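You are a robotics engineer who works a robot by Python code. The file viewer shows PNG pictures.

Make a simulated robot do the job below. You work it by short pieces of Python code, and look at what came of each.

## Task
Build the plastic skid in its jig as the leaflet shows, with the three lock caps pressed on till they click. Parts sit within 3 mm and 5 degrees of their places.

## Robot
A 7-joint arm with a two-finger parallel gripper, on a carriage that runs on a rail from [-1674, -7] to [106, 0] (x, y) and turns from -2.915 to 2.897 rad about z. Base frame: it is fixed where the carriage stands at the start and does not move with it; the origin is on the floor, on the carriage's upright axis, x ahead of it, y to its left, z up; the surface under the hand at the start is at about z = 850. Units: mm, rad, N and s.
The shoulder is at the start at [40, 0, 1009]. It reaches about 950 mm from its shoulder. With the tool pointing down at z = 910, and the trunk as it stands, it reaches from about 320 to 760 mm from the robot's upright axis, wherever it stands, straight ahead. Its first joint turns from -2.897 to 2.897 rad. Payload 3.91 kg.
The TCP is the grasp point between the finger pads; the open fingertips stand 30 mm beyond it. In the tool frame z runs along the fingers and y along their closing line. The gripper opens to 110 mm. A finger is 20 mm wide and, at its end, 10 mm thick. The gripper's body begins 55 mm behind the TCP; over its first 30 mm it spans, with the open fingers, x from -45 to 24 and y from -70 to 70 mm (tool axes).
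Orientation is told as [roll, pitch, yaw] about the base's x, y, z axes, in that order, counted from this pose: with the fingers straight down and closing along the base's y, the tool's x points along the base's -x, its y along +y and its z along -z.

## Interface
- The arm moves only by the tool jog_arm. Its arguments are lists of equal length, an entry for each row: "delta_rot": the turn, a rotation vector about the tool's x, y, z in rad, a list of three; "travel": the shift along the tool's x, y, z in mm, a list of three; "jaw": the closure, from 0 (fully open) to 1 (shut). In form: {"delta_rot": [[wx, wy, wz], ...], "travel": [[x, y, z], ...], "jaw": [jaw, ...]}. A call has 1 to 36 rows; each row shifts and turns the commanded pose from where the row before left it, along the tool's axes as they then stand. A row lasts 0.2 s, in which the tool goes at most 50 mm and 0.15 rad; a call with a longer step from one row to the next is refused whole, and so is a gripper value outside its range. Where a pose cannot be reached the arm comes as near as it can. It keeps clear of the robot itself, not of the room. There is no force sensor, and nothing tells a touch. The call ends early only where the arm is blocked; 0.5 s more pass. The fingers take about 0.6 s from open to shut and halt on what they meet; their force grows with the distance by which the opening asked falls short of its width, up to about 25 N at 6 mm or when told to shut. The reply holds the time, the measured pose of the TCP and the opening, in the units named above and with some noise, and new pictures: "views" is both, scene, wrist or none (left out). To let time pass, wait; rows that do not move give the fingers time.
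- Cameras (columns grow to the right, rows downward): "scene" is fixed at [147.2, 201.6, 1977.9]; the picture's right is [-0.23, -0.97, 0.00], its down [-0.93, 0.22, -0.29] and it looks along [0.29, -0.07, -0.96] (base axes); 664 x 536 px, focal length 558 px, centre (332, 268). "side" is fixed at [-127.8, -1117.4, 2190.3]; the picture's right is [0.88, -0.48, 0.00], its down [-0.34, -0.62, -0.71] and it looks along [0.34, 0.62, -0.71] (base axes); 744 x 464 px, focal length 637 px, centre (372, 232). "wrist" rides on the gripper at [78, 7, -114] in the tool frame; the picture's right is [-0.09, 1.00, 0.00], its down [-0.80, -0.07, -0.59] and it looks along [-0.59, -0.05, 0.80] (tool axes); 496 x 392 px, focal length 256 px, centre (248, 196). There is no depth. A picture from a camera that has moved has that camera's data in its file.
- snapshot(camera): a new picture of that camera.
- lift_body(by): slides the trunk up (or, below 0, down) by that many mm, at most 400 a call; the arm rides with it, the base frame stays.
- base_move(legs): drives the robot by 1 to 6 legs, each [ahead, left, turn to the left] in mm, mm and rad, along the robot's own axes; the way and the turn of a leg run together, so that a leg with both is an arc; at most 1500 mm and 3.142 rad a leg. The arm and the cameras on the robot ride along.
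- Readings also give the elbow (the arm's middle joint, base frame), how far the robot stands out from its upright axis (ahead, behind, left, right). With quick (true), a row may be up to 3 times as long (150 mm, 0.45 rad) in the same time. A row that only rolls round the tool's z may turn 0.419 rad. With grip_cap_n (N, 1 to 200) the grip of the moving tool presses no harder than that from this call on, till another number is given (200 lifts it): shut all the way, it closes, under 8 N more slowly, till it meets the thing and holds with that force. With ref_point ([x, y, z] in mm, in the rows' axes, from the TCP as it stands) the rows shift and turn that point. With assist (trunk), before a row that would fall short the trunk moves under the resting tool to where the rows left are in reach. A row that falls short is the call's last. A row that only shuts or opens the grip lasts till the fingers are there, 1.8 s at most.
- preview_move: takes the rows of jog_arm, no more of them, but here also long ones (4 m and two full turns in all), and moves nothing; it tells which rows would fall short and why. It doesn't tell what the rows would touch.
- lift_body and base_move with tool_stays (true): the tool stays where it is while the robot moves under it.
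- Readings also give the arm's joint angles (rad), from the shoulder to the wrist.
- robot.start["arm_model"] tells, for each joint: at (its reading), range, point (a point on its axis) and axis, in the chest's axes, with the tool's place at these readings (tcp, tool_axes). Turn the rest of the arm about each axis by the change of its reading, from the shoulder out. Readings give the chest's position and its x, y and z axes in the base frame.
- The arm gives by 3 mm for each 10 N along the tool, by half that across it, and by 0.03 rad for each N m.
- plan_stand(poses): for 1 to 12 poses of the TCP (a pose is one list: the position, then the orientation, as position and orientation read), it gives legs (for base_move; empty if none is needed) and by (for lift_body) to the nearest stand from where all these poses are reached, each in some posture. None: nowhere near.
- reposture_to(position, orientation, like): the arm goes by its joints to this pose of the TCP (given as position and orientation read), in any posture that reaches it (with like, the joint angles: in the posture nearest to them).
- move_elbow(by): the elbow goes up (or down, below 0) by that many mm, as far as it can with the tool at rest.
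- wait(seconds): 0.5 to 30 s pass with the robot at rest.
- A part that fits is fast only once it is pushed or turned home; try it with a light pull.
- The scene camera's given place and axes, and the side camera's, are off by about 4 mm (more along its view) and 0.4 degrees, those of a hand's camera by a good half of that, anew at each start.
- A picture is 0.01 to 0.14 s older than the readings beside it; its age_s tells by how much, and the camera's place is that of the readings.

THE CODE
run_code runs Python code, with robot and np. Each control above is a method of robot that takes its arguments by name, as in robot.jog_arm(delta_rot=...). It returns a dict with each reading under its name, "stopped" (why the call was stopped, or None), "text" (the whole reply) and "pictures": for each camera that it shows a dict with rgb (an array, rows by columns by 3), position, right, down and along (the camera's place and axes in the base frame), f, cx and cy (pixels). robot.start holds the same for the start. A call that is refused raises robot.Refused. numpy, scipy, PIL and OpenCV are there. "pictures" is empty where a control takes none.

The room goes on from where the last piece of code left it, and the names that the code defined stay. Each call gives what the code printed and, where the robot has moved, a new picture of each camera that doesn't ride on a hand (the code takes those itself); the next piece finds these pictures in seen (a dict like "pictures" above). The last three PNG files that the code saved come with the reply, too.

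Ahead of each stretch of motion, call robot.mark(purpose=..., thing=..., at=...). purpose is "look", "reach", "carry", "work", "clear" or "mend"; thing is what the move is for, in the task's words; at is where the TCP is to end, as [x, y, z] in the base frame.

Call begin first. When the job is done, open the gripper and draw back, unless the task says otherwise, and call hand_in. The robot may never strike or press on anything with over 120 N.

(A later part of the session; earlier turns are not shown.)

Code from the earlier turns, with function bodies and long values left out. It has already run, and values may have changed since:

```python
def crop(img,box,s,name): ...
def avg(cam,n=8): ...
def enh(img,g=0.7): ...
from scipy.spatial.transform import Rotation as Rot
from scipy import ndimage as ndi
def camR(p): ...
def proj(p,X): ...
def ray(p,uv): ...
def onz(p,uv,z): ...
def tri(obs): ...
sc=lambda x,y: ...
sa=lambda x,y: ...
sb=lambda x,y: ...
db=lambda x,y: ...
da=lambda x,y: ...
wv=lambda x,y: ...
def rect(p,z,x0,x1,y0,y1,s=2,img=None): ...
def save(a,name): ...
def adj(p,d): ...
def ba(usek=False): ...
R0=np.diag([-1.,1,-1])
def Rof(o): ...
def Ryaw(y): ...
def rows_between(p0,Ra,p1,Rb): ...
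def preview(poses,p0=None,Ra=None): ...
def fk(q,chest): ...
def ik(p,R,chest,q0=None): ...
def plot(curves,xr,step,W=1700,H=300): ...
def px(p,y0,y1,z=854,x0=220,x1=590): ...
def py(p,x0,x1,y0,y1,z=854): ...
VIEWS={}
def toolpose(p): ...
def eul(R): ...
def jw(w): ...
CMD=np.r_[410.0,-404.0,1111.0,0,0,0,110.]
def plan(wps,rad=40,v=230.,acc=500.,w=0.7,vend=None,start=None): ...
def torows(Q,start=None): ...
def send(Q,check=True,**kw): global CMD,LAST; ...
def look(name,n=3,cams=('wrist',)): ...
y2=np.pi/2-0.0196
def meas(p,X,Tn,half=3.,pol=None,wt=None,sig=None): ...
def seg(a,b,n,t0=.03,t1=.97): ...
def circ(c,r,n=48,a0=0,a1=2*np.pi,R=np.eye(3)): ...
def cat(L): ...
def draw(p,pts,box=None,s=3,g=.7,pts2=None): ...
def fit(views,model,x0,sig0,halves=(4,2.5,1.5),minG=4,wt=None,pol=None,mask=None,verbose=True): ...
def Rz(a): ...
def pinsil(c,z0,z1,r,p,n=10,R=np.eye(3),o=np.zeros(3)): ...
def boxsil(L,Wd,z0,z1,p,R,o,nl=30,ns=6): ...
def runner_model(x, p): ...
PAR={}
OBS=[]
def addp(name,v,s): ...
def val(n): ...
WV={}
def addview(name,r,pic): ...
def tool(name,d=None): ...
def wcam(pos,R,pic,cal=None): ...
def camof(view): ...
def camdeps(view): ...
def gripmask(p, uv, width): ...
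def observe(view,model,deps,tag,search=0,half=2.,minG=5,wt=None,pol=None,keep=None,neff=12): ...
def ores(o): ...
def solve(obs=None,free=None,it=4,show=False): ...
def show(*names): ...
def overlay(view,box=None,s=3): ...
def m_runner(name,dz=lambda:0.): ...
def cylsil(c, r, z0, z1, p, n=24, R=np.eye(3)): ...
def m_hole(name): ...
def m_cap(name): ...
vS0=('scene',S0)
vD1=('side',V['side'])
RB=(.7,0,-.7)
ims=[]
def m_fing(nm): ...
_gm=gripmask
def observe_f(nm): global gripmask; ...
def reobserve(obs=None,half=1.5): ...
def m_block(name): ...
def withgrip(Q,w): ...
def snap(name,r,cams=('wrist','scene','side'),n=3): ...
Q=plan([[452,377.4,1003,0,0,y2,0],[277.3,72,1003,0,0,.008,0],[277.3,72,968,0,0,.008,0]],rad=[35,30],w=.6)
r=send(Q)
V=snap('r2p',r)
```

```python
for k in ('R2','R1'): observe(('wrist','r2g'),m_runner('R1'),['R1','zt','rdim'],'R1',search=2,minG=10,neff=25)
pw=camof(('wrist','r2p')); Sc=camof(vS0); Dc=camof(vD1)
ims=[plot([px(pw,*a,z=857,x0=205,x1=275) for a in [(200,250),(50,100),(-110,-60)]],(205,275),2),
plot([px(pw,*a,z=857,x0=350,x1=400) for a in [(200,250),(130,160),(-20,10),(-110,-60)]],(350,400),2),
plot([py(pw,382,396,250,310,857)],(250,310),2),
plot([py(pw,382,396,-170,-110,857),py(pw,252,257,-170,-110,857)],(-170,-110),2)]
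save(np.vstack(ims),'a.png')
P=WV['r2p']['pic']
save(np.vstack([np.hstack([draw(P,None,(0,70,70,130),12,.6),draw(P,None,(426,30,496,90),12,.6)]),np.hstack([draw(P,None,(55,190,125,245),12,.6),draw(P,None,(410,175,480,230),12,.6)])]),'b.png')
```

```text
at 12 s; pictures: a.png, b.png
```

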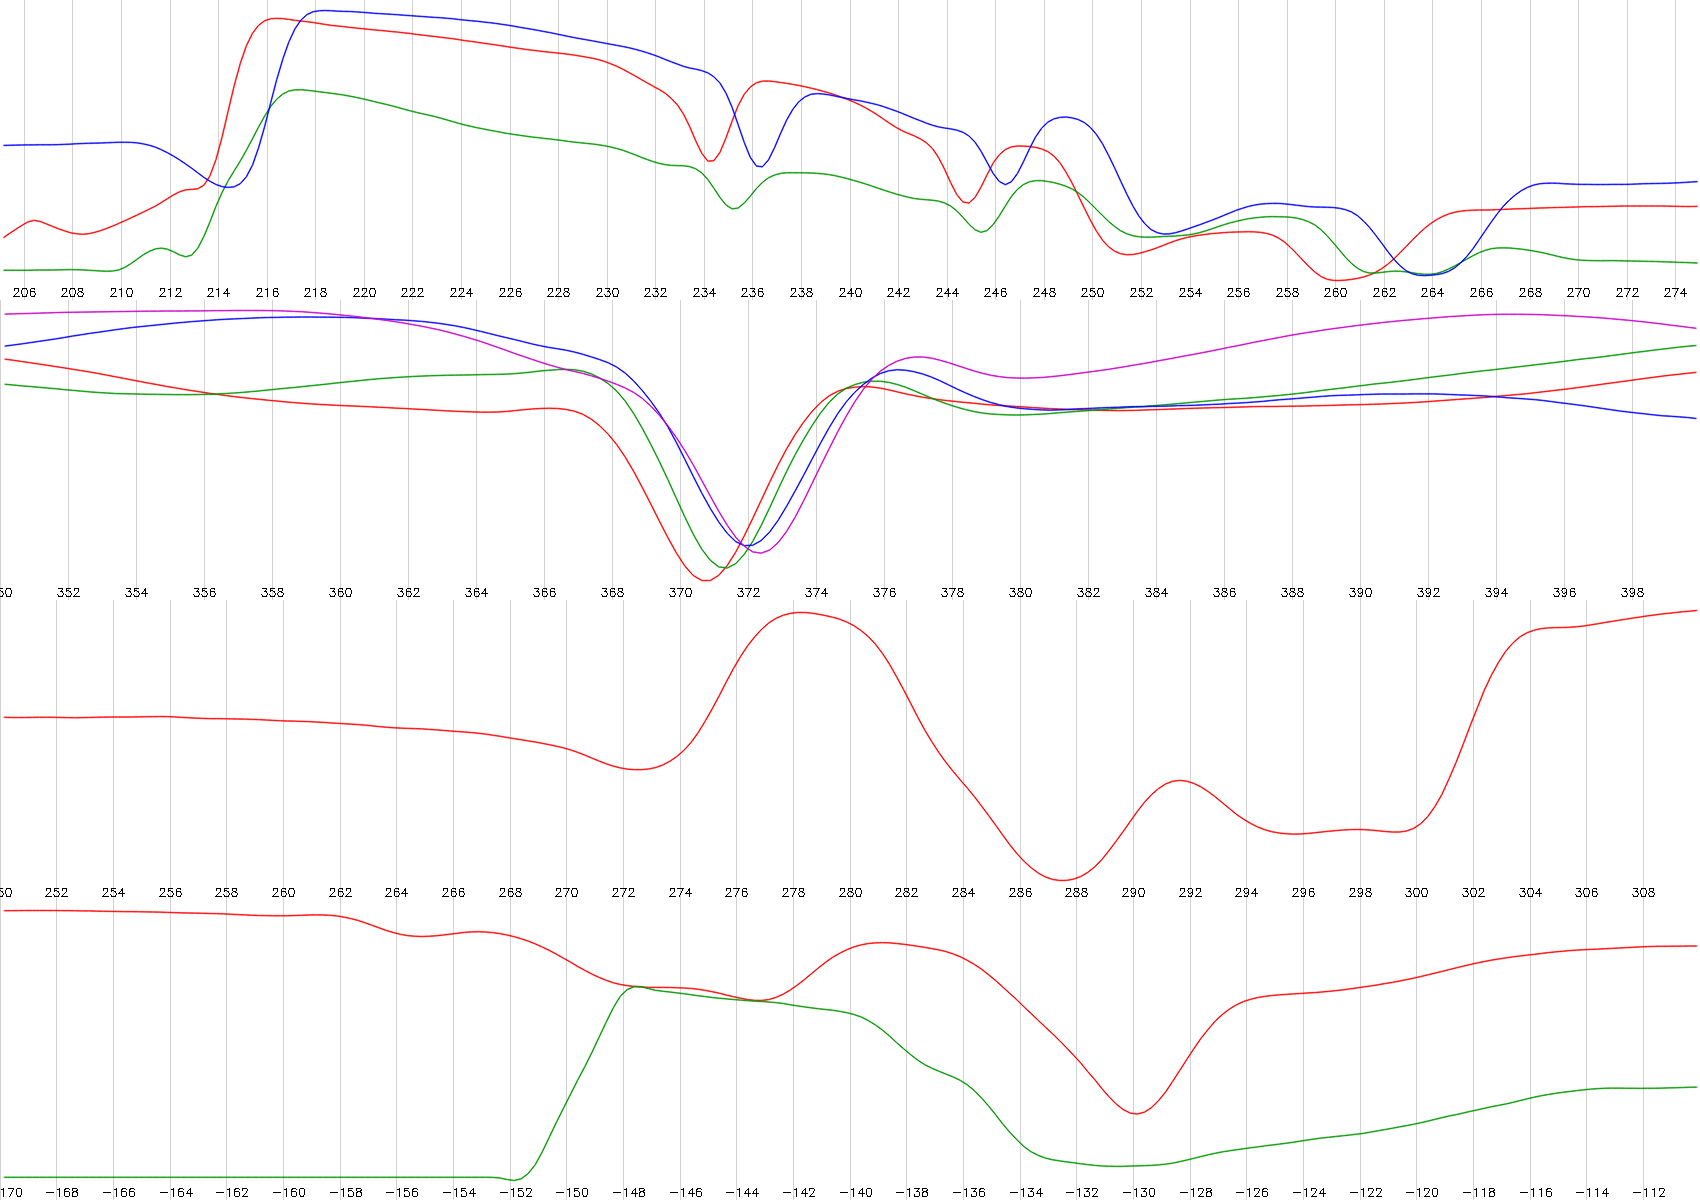

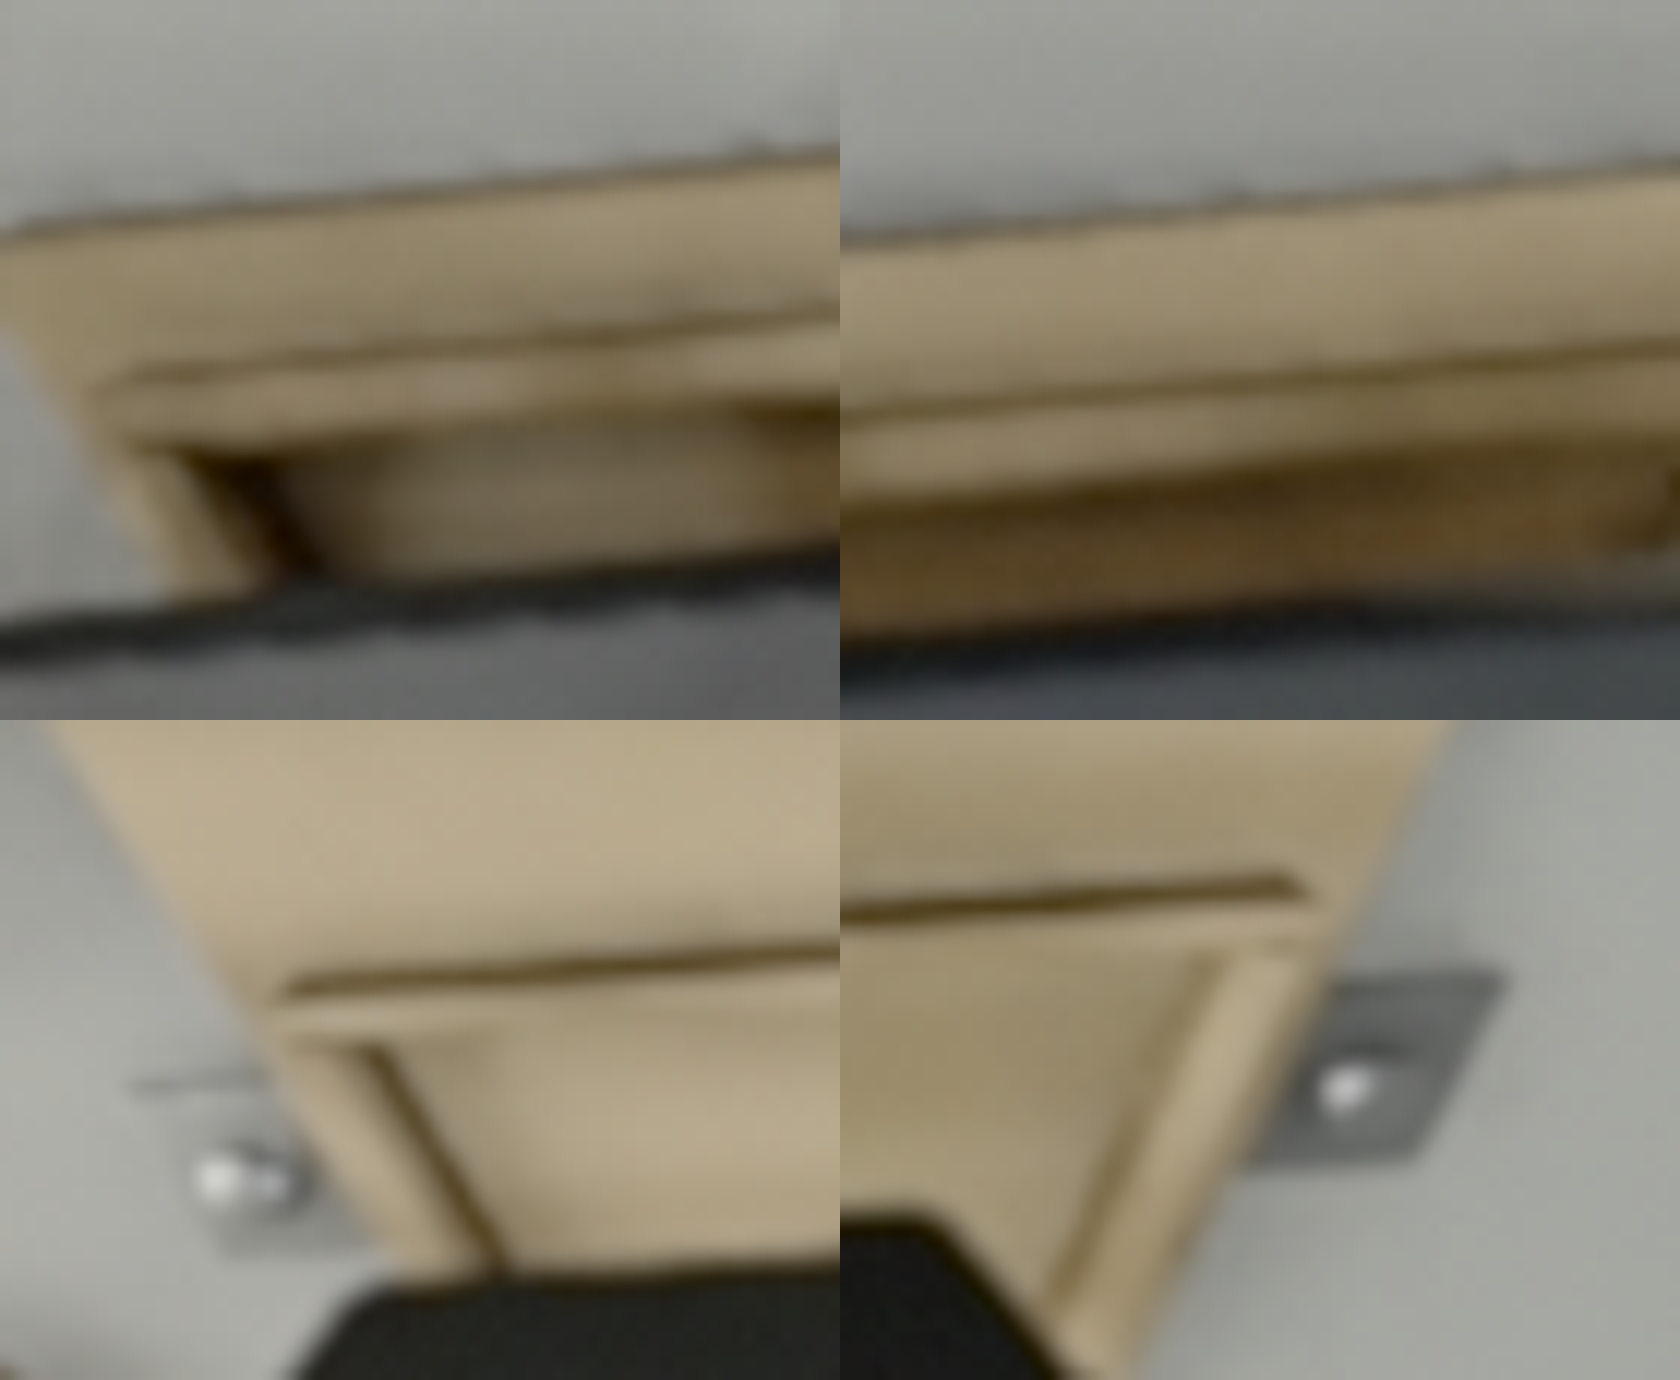

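```python
_meas0=meas
def meas(p,X,Tn,half=3.,pol=None,wt=None,sig=None):
    if pol!='valley': return _meas0(p,X,Tn,half,pol,wt,sig)
    u=proj(p,X); t=proj(p,X+0.05*Tn)-u; t/=np.linalg.norm(t,axis=1)[:,None]+1e-12; n=np.stack([t[:,1],-t[:,0]],1)
    s=np.arange(-half-3,half+3.01,.25); img=p['rgb'].mean(2); pr=0
    for a in (-2,-1,0,1,2):
        g=u[:,None]+s[None,:,None]*n[:,None]+a*t[:,None]-.5
        pr=pr+ndi.map_coordinates(img,[g[...,1],g[...,0]],order=3,mode='nearest')/5
    G=ndi.gaussian_filter1d(pr,3.,axis=1,order=2,mode='nearest',truncate=5)*16
    pk=(G[:,1:-1]>=G[:,:-2])&(G[:,1:-1]>G[:,2:])&(np.abs(s[1:-1])<=half)
    sc_=np.where(pk,G[:,1:-1],-1); i=sc_.argmax(1)+1; k=np.arange(len(X))
    a,b,c=G[k,i-1],G[k,i],G[k,i+1]; off=s[i]+.25*.5*(a-c)/(a-2*b+c-1e-9)
    H,W=img.shape[:2]; ok=(sc_.max(1)>0)&(u[:,0]>3)&(u[:,0]<W-3)&(u[:,1]>3)&(u[:,1]<H-3)
    return u+off[:,None]*n,n,np.where(ok,b,0)
addp('jig',[402.3,72.4,.004],[5,5,.02]); addp('jdim',[125.5,53,4.3,404,4,3.5],[1,1.5,.7,2,1.5,1.5]); addp('jplate',[332,431],[4,4])
def jw_(X,T):
    x,y,a=val('jig');R=Rz(a);return X@R.T+[x,y,val('zt')[0]],T@R.T
def m_jlong(p):
    pi,w,t,L,tp,h=val('jdim'); z=tp+h/2; Ls=[]
    for k in(-1,0,1):
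        Ls+=[seg([k*pi-w/2-t,-L/2,z],[k*pi-w/2-t,L/2,z],24),seg([k*pi+w/2,L/2,z],[k*pi+w/2,-L/2,z],24)]
    return jw_(*cat(Ls))
def m_jend(p):
    pi,w,t,L,tp,h=val('jdim'); z=tp+h/2; Ls=[]; cy=p['position'][1]-val('jig')[1]
    y=-L/2 if cy>-L/2 else -L/2-t
    for k in(-1,0,1): Ls+=[seg([k*pi-w/2,y,z],[k*pi+w/2,y,z],8,.12,.88)]
    return jw_(*cat(Ls))
def m_jplate(p):
    a,b=val('jplate'); tp=val('jdim')[4]; R=Rz(val('jig')[2]); return boxsil(a,b,0,tp,p,R,np.r_[val('jig')[:2],val('zt')],24,24)
JD=['jig','jdim','zt']
def front(p,X): return X[:,0]>p['position'][0]+25
def obs_jig(v,keep=None,plate=True):
    k=keep or (lambda p,X:np.ones(len(X),bool))
    observe(v,m_jlong,JD,'jl',half=2.5,minG=5,pol='valley',keep=lambda p,X:k(p,X)&front(p,X),neff=20)
    observe(v,m_jend,JD,'je',half=2.5,minG=5,pol='valley',keep=k,neff=5)
    if plate: observe(v,m_jplate,JD+['jplate'],'jp',half=2.5,minG=4,wt=RB,keep=k,neff=12)
obs_jig(vS0); obs_jig(vD1,lambda p,X:X[:,1]<180); obs_jig(('wrist','start'),lambda p,X:X[:,0]<480); obs_jig(('wrist','low'),lambda p,X:X[:,0]<480)
obs_jig(('wrist','r2p'),lambda p,X:(X[:,0]<256)|(X[:,0]>335))
# held runner: pose in the tool frame
def held(nm,par):
    pos,R=tool(nm); d=val(par); return pos+R@d[:3],R@Rot.from_rotvec(d[3:]).as_matrix()@R0
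def m_hrunner(nm,par):
    def f(p):
        o,R=held(nm,par); R=R@Rz(np.pi/2); L,Wd,th,pi,rp=val('rdim')
        return cat([boxsil(L,Wd,-th,0,p,R,o)]+[pinsil((k*pi,0),25,78,rp,p,8,R,o) for k in(-1,1)])
    return f
addp('hR2',[0,0,75.3,0,0,0],[1.5,.5,1.5,.02,.02,.02])
observe(('wrist','r2p'),m_hrunner('r2p','hR2'),['hR2','rdim'],'h',search=2,minG=6,neff=25)
vS2=('scene',V['scene']); vD2=('side',V['side'])
observe(vS2,m_hrunner('r2p','hR2'),['hR2','rdim','tool_r2p'],'h',search=1,minG=10,neff=25,keep=lambda p,X:(proj(p,X)[:,0]<358)|(proj(p,X)[:,0]>452))
observe(vD2,m_hrunner('r2p','hR2'),['hR2','rdim','tool_r2p'],'h',search=1,minG=10,neff=15,keep=lambda p,X:(proj(p,X)[:,1]>245))
solve(); reobserve(); solve()
show('cal_wrist','zt','rdim','jig','jdim','jplate','hR2','tool_r2p')
def pocket(k):
    x,y,a=val('jig'); return np.r_[np.array([x,y,0])[:2]+(Rz(a)@[k*val('jdim')[0],0,0])[:2],val('zt')[0]+val('jdim')[4]]
o,R=held('r2p','hR2'); print('runner top',o,Rot.from_matrix(R).as_euler('xyz')*1000,'pocket',pocket(-1))
save(overlay(('wrist','r2p'),(0,0,496,240),3.3),'a.png'); save(overlay(vS2,(260,290,510,410),6),'b.png')
```

```text
cal_wrist [-0.93 -0.18 -2.64  2.62  2.96 -1.9 ] +- [0.16 0.28 0.64 1.26 0.93 0.67]
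zt [850.87] +- [0.79]
rdim [399.85  49.74   9.96 175.31   6.54] +- [0.35 0.19 0.42 0.18 0.08]
jig [401.2  71.9   4.4] +- [0.43 0.4  0.93]
jdim [125.34  52.4    4.35 401.89   4.47   5.53] +- [0.17 0.61 0.38 0.83 0.64 0.92]
jplate [329.79 430.06] +- [0.57 0.65]
hR2 [-1.68 -0.19 75.4   5.18 -4.04  4.98] +- [0.33 0.3  0.72 2.04 3.67 1.18]
tool_r2p [ 0.12  0.07  0.13 -0.01 -0.05 -0.69] +- [0.4  0.43 0.48 0.82 0.97 0.69]
runner top [278.13  70.82 892.13] [-6.19 -3.11  7.35] pocket [275.86  71.35 855.34]
at 12 s; pictures: a.png, b.png
```

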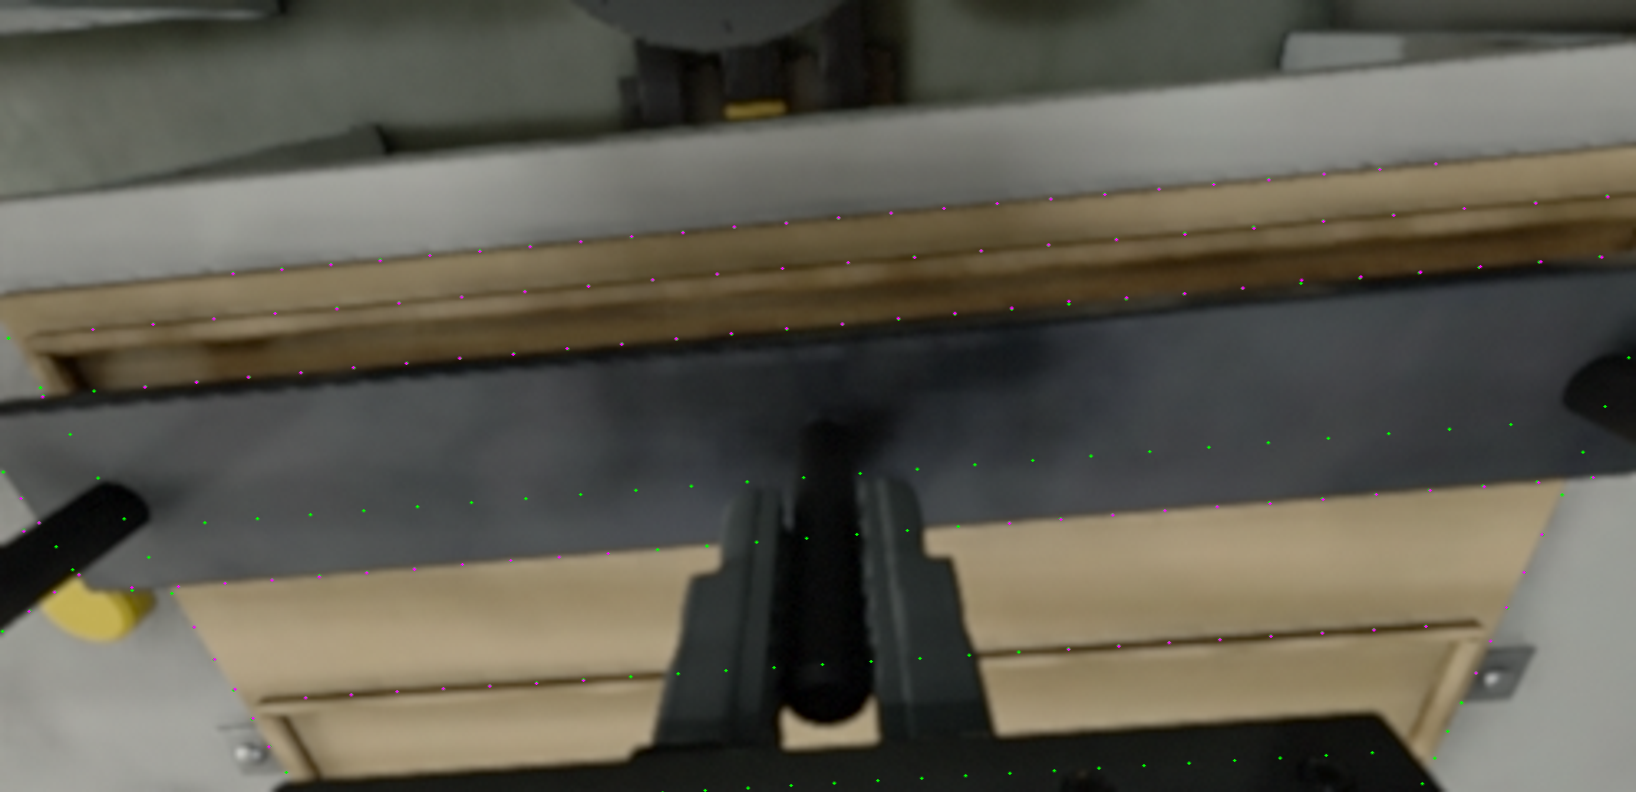

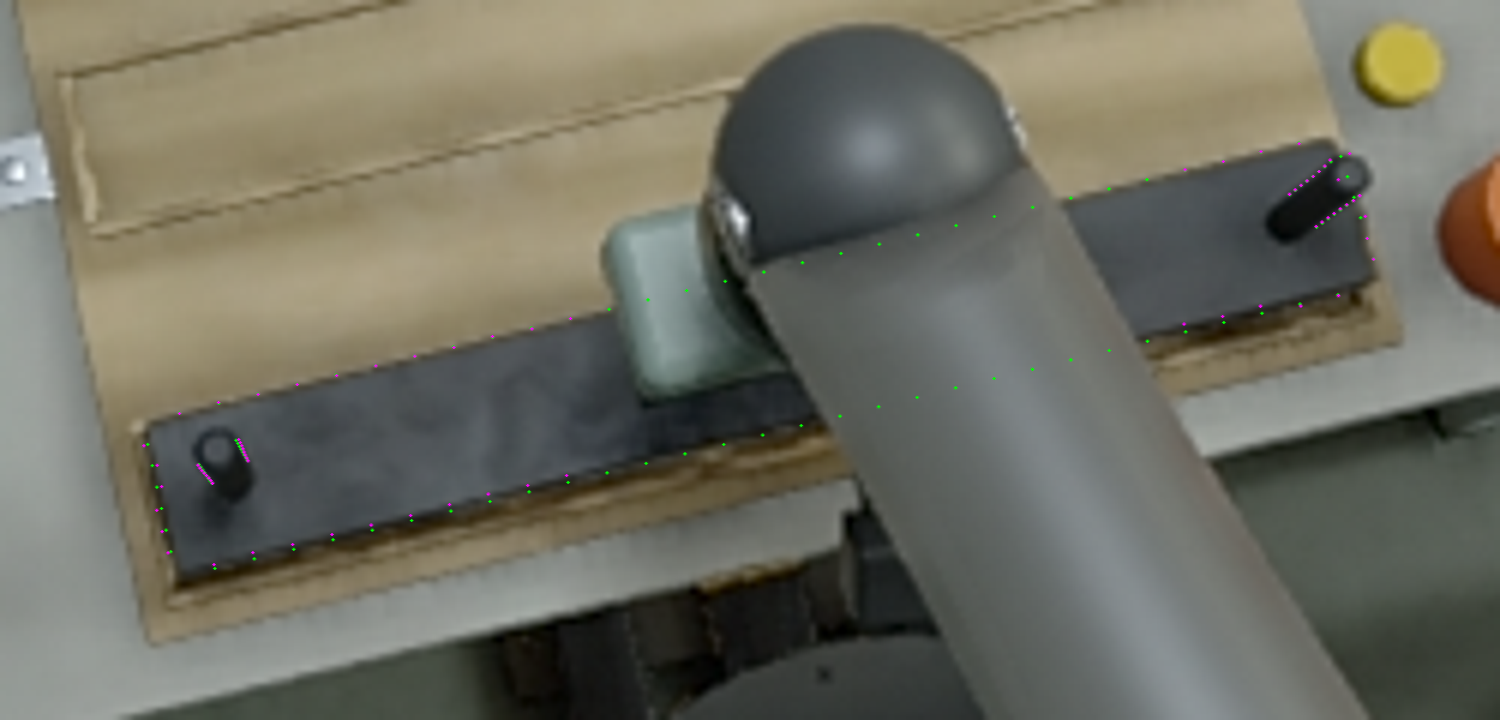

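```python
c=CMD.copy(); c[0]-=2.2; c[1]+=.5; c[5]-=.003
c1=c.copy(); c1[2]-=9; c2=c.copy(); c2[2]-=18.5
r=send(plan([c1,c2],rad=4,v=60)); V=snap('r2q',r)
def meas_hrunner(nm,par,V,skeep,dkeep,jkeep):
    observe(('wrist',nm),m_hrunner(nm,par),[par,'rdim'],'h',search=1,minG=6,neff=25)
    obs_jig(('wrist',nm),jkeep)
    if skeep: observe(('scene',V['scene']),m_hrunner(nm,par),[par,'rdim','tool_'+nm],'h',search=1,minG=10,neff=15,keep=skeep)
    if dkeep: observe(('side',V['side']),m_hrunner(nm,par),[par,'rdim','tool_'+nm],'h',search=1,minG=10,neff=15,keep=dkeep)
    new=[o for o in OBS if 'tool_'+nm in o['deps']]
    fr=lambda d:d in(par,'tool_'+nm) or (d.startswith('bias') and any(d==o['bn'] for o in new))
    solve(new,fr); new=reobserve(new); solve([o for o in new if o['ok'].sum()>=4],fr,show=True)
    o,R=held(nm,par); print('runner top',o,Rot.from_matrix(R).as_euler('xyz')*1000); show(par,'tool_'+nm)
    return o,R
addp('hR2q',val('hR2'),[.3,.3,.4,.003,.003,.003])
meas_hrunner('r2q','hR2q',V,lambda p,X:((proj(p,X)[:,0]<358)|(proj(p,X)[:,0]>452))&(X[:,0]>262),lambda p,X:(proj(p,X)[:,1]>248),lambda p,X:(X[:,0]<249)|(X[:,0]>335))
print(pocket(-1),val('jig')[2])
save(overlay(('wrist','r2q'),(0,0,496,240),3.3),'a.png')
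```

```text
rows 2 stopped None t 13.7 width 13.7 q [ 0.11 -0.31  0.34  2.46  0.12  0.99  0.13]
 cmd [275.1  72.5 949.5] [0. 0. 5.] | read [275.   71.2 949.2] [-1.  1. 13.] | cam [275.03  72.16 949.08] [-0.67  0.36 10.68]
wrist r2q h 36 med 0.09 | wrist r2q jl 37 med 0.06 | wrist r2q jp 31 med 0.07 | scene  h 57 med 0.22 | side  h 55 med 0.25 | 
runner top [276.31  71.6  872.56] [-6.21 -2.33  6.35]
hR2q [-1.85 -0.06 75.55  5.27 -3.49  6.12] +- [0.12 0.2  0.27 1.4  2.15 0.77]
tool_r2q [-0.45  0.51 -1.08  0.05  0.18 -0.55] +- [0.1  0.24 0.2  0.68 0.96 0.37]
[275.86  71.35 855.34] 0.004396358087442762
at 14 s; pictures: scene, side, a.png
```

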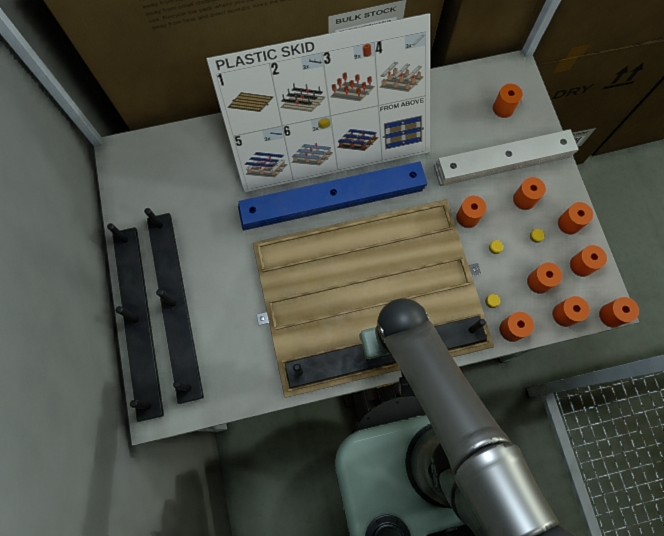

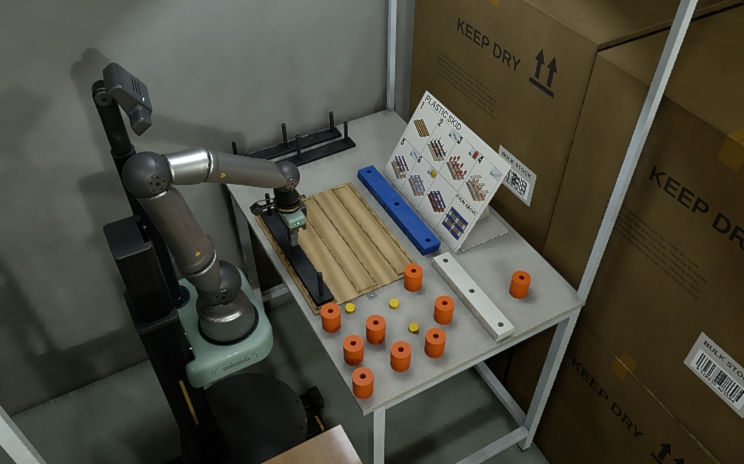

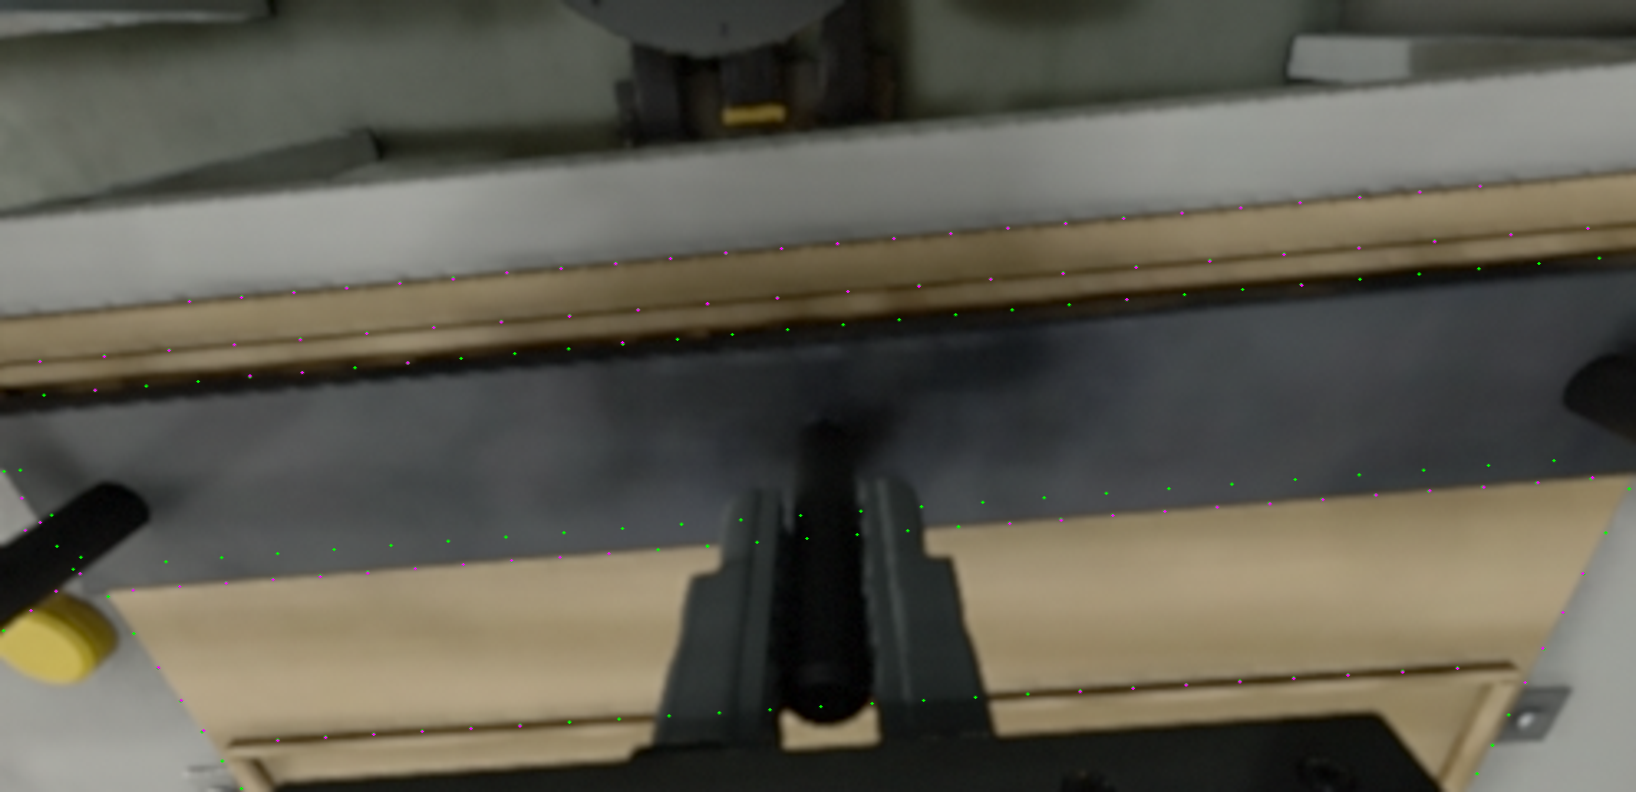

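```python
c=CMD.copy(); c[0]-=.45; c[1]-=.2; c[5]-=.003
c1=c.copy(); c1[2]-=1.5; c2=c.copy(); c2[2]-=4.5; c3=c.copy(); c3[2]-=8.3
r=send([c1,c2,c3]); V=snap('r2s',r)
addp('hR2s',val('hR2q'),[.5,.5,.6,.005,.005,.005])
meas_hrunner('r2s','hR2s',V,lambda p,X:((proj(p,X)[:,0]<358)|(proj(p,X)[:,0]>452))&(X[:,0]>262),lambda p,X:(proj(p,X)[:,1]>250),lambda p,X:(X[:,0]<249)|(X[:,0]>335))
save(draw(WV['r2s']['pic'],None,(0,40,496,240),3.3),'a.png'); save(draw(V['scene'],None,(260,290,510,410),6),'b.png')
```

```text
rows 3 stopped None t 14.5 width 13.7 q [ 0.11 -0.3   0.34  2.47  0.12  0.96  0.14]
 cmd [274.65  72.3  941.2 ] [0. 0. 2.] | read [274.6  70.7 942.8] [-1.  2.  6.] | cam [274.12  73.69 944.66] [-0.42  1.79  3.04]
wrist r2s h 58 med 0.14 | wrist r2s jl 37 med 0.04 | wrist r2s jp 31 med 0.10 | scene  h 56 med 0.30 | side  h 54 med 0.14 | 
runner top [275.76  71.88 867.09] [-5.95 -1.99  2.33]
hR2s [-1.55  0.03 75.32  5.13 -4.26  3.1 ] +- [0.14 0.24 0.36 1.66 2.91 0.73]
tool_r2s [-0.22  1.21 -0.39  0.18  0.28 -0.59] +- [0.1  0.26 0.19 0.71 0.96 0.38]
at 15 s; pictures: scene, side, a.png, b.png
```

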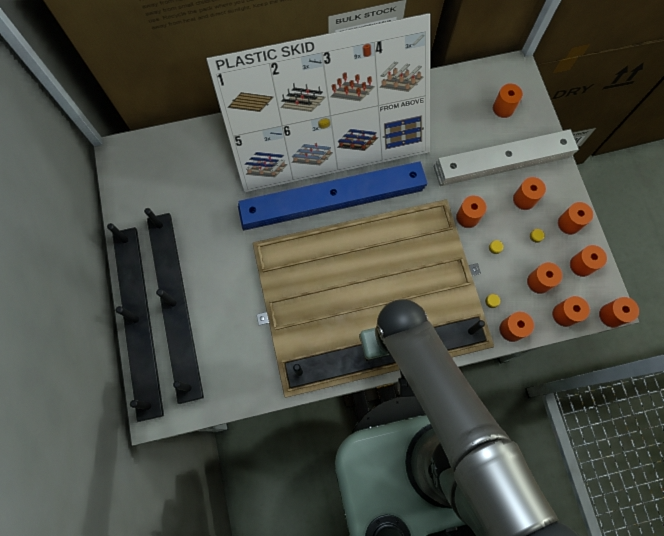

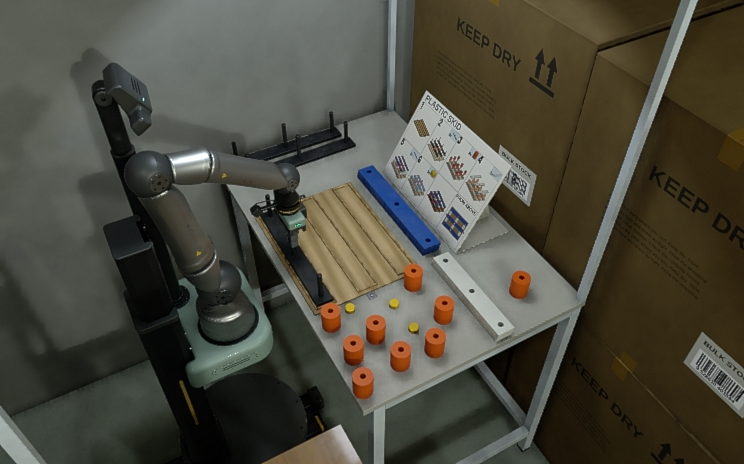

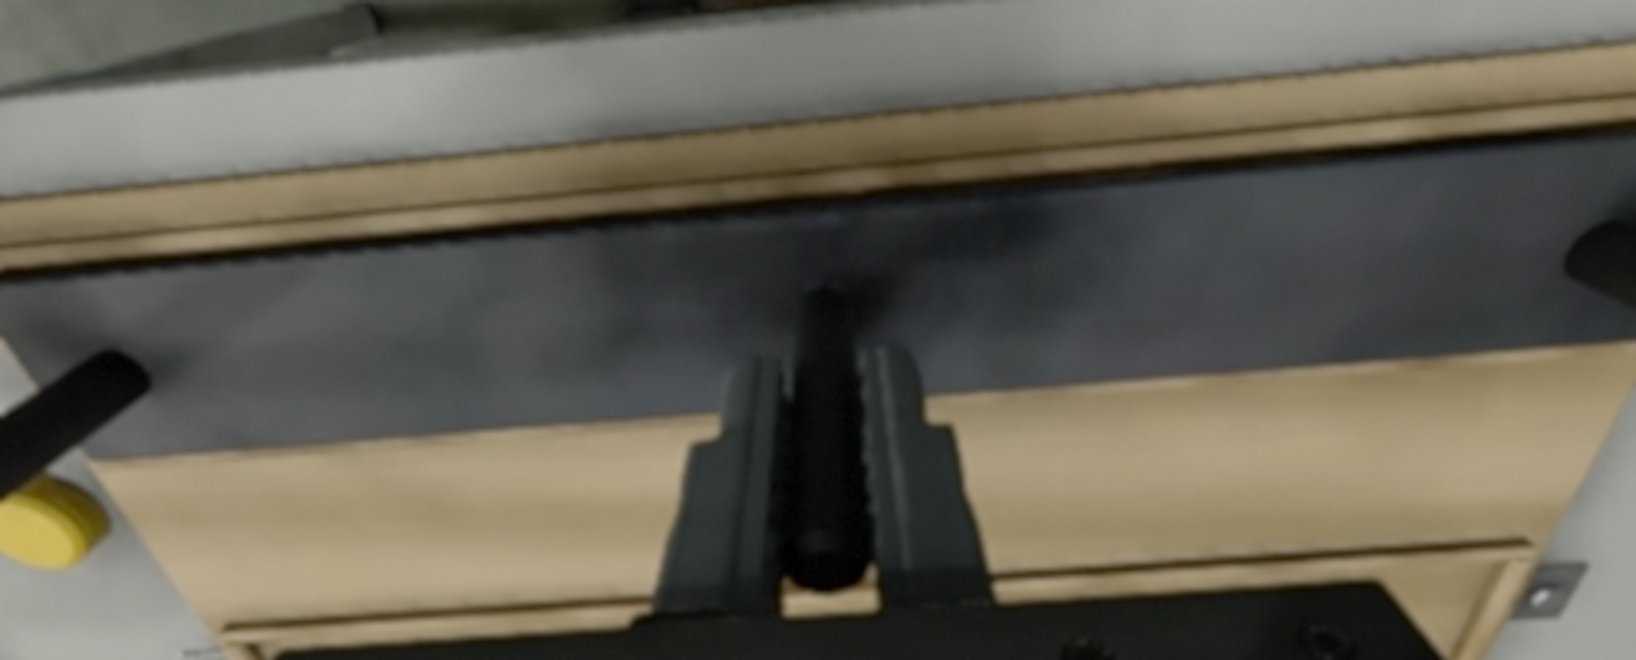

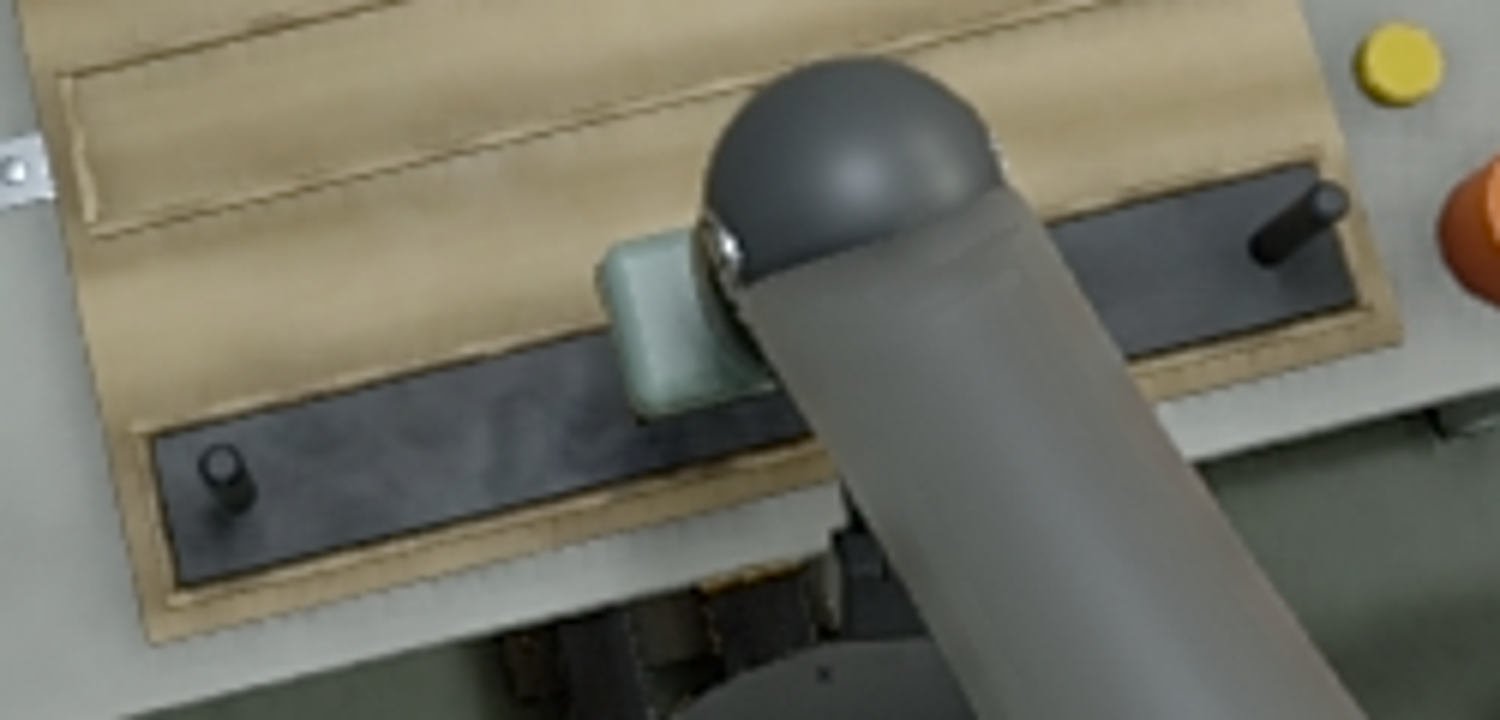

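```python
PAR['hR2s']['s']=np.array([2,2,3,.03,.03,.03])
solve(); show('cal_wrist','cal_scene','zt','rdim','jig','jdim','hR2','hR2q','hR2s')
for nm,par in (('r2p','hR2'),('r2q','hR2q'),('r2s','hR2s')):
    o,R=held(nm,par); print(o,Rot.from_matrix(R).as_euler('xyz')*1000,tool(nm)[0])
save(np.hstack([draw(VIEWS[n]['side'],None,(295,255,345,320),11) for n in('r2p','r2q','r2s')]),'a.png')
save(np.hstack([draw(VIEWS[n]['side'],None,(245,195,295,260),11) for n in('r2p','r2q','r2s')]),'b.png')
```

```text
cal_wrist [-0.92 -0.17 -2.93  2.81  3.01 -2.04] +- [0.14 0.26 0.43 1.19 0.78 0.62]
cal_scene [-3.75  4.71  4.83  8.33  5.38  1.32] +- [1.14 1.26 0.88 1.08 0.93 0.7 ]
zt [851.48] +- [0.6]
rdim [400.02  49.92   9.64 175.2    6.51] +- [0.33 0.17 0.39 0.16 0.07]
jig [401.08  71.53   4.43] +- [0.37 0.33 0.81]
jdim [125.21  51.86   4.47 401.67   4.61   6.04] +- [0.17 0.53 0.36 0.8  0.57 0.76]
hR2 [-1.47 -0.16 75.05  4.65 -4.46  4.86] +- [0.25 0.28 0.57 1.98 3.59 1.11]
hR2q [-1.73 -0.08 75.45  5.43 -4.06  6.3 ] +- [0.18 0.22 0.33 1.64 2.28 1.11]
hR2s [-1.26  0.14 74.74  3.97 -3.99  2.75] +- [0.28 0.33 0.64 2.11 3.96 1.14]
[278.17  70.47 892.77] [-5.73 -3.81  7.55] [276.75  70.69 967.81]
[276.46  71.24 872.96] [-6.54 -3.1   6.25] [274.8   71.39 948.41]
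[275.77  71.57 867.95] [-4.77 -1.93  2.79] [274.66  71.48 942.7 ]
at 15 s; pictures: a.png, b.png
```

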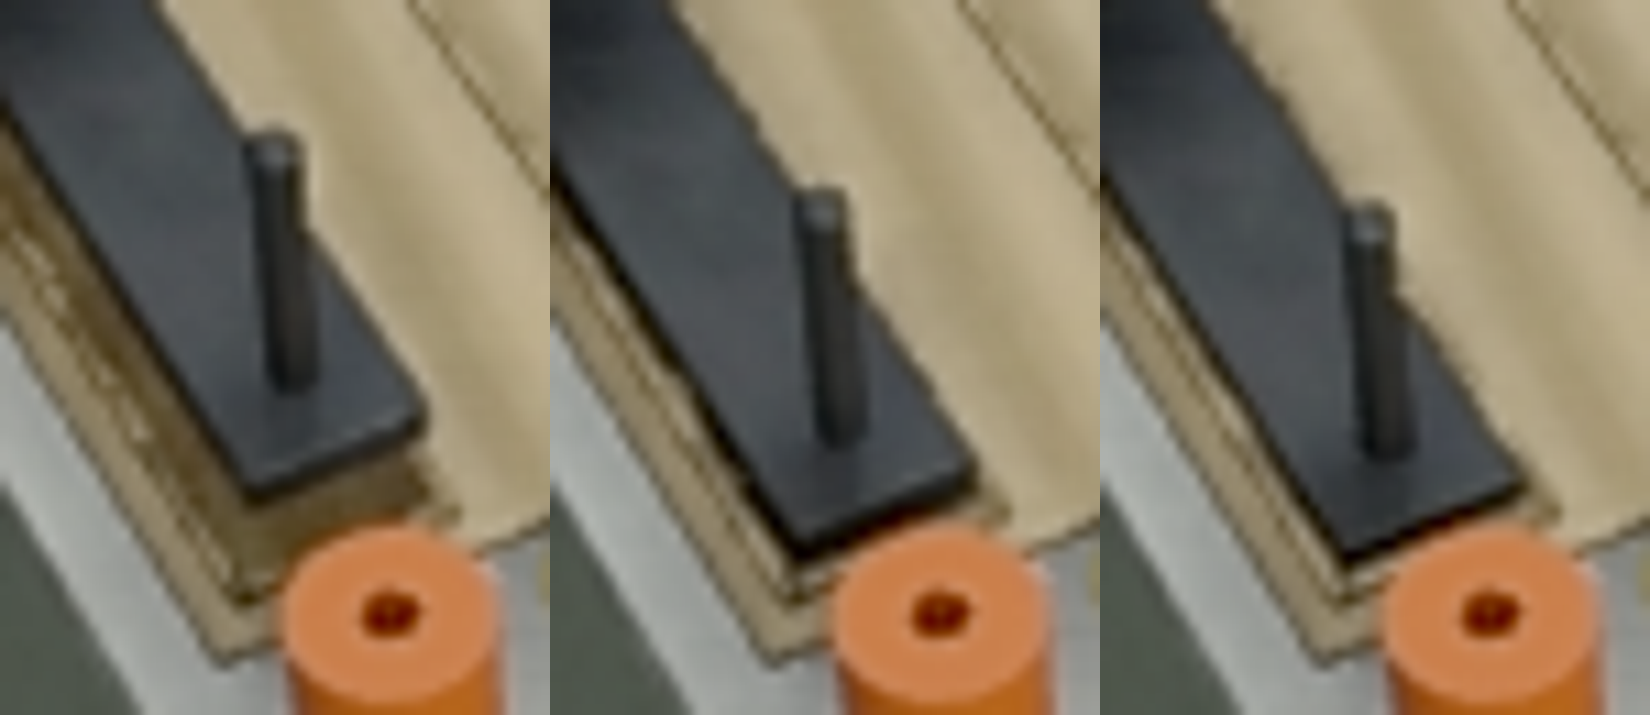

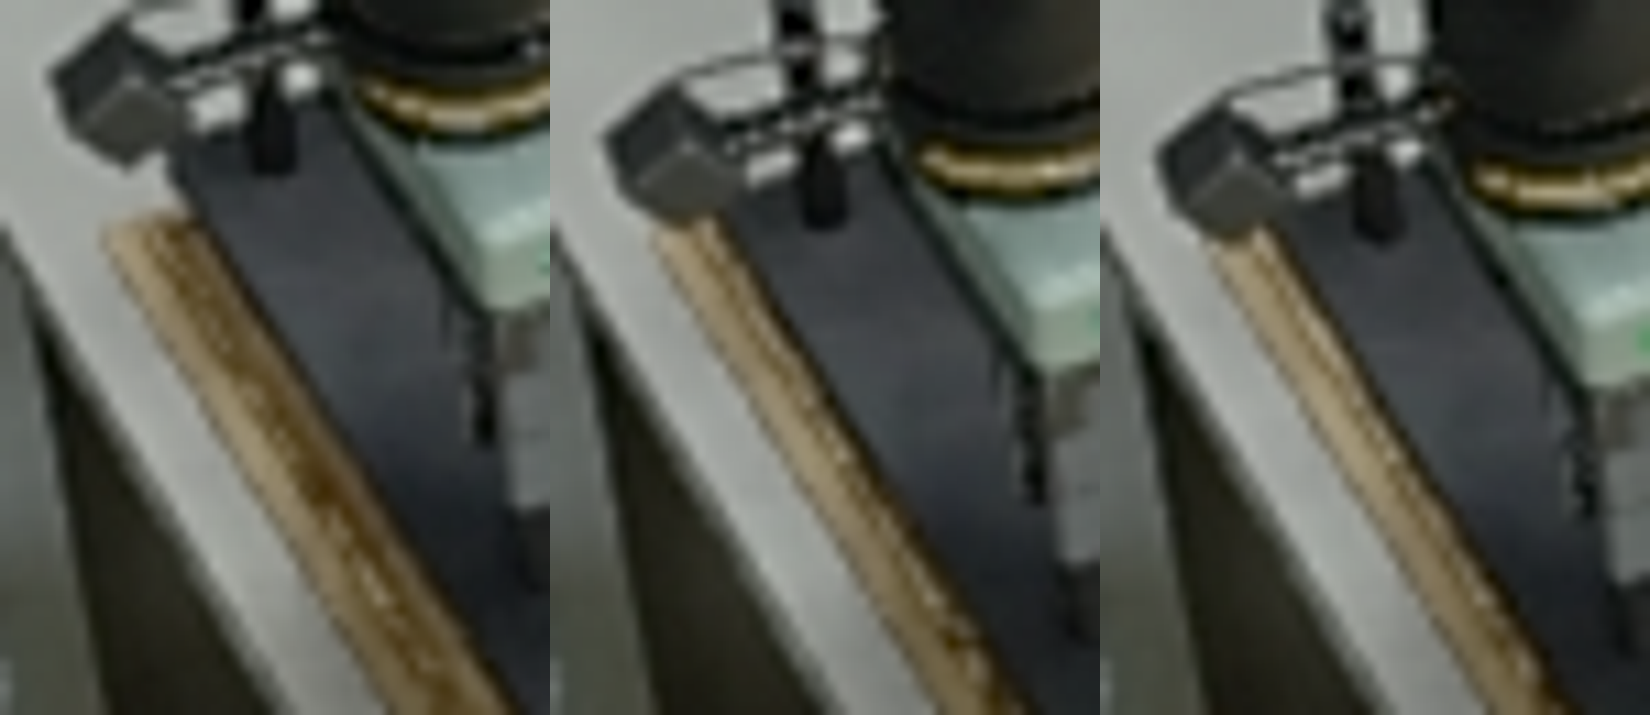

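```python
def at(c,**k):
    c=np.array(c,float).copy()
    for a,v in k.items():
        i=dict(x=0,y=1,z=2,roll=3,pitch=4,yaw=5,w=6)[a.replace('d','',1) if a[0]=='d' else a]
        c[i]=c[i]+v if a[0]=='d' else v
    return c
robot.mark(purpose='clear',thing='first runner',at=[275,72,1010])
send([at(CMD,w=44)])
y1=np.pi/2+val('R1')[2]-.004; x,y=val('R1')[:2]
robot.mark(purpose='reach',thing='second runner (black), by its middle pin',at=[x,y,937])
Q=plan([at(CMD,z=1030),[x,y,1030,0,0,y1,44],[x,y,998,0,0,y1,44]],rad=[30,28])
r=send(Q); V=snap('r1h',r)
addp('J0',[275.8,71.5,.003],[2,2,.01]); addp('jz',6,2)
def m_jrunner(n): return m_runner(n,lambda:val('jz')[0])
observe(('wrist','r1h'),m_runner('R1'),['R1','zt','rdim'],'R1',search=3,minG=10,neff=25)
observe(('wrist','r1h'),m_runner('R0'),['R0','zt','rdim'],'R0',search=3,minG=10,neff=25)
new=[o for o in OBS if 'tool_r1h' in o['deps']]; solve(new,lambda d:d=='tool_r1h' or 'r1h' in d,show=True); show('tool_r1h','R1')
print(tool('r1h')[0],eul(tool('r1h')[1])*1000)
save(overlay(('wrist','r1h'),(0,0,496,240),3.3),'a.png'); save(draw(V['scene'],None,(260,290,510,410),6),'b.png');save(draw(V['side'],None,(220,60,380,200),8),'c.png')
```

```text
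rows 1 stopped None t 15.1 width 43.8 q [ 0.12 -0.3   0.34  2.48  0.12  0.96  0.14]
 cmd [274.65  72.3  941.2 ] [0. 0. 2.] | read [272.8  69.7 939.1] [-1.  3.  6.] | cam [274.65  72.04 940.87] [0.82 4.11 3.2 ]
rows 17 stopped None t 19.8 width 43.8 q [-0.67  0.72  0.32  1.01 -0.21  1.44 -0.65]
 cmd [469.63 468.73 998.  ] [   0.      0.   1586.02] | read [469.6 468.8 997.5] [  -2.    1. 1589.] | cam [468.44 472.29 999.19] [  -0.56    0.15 1587.7 ]
wrist r1h R1 91 med 0.09 | wrist r1h R0 74 med 0.12 | 
tool_r1h [-0.72 -0.29  0.47 -0.51  0.43  0.07] +- [0.15 0.1  0.15 0.82 0.6  0.37]
R1 [469.63 468.73  19.23] +- [0.44 0.48 0.93]
[468.88 468.51 997.97] [  -1.57    1.5  1589.07]
at 20 s; pictures: scene, side, a.png, b.png, c.png
```

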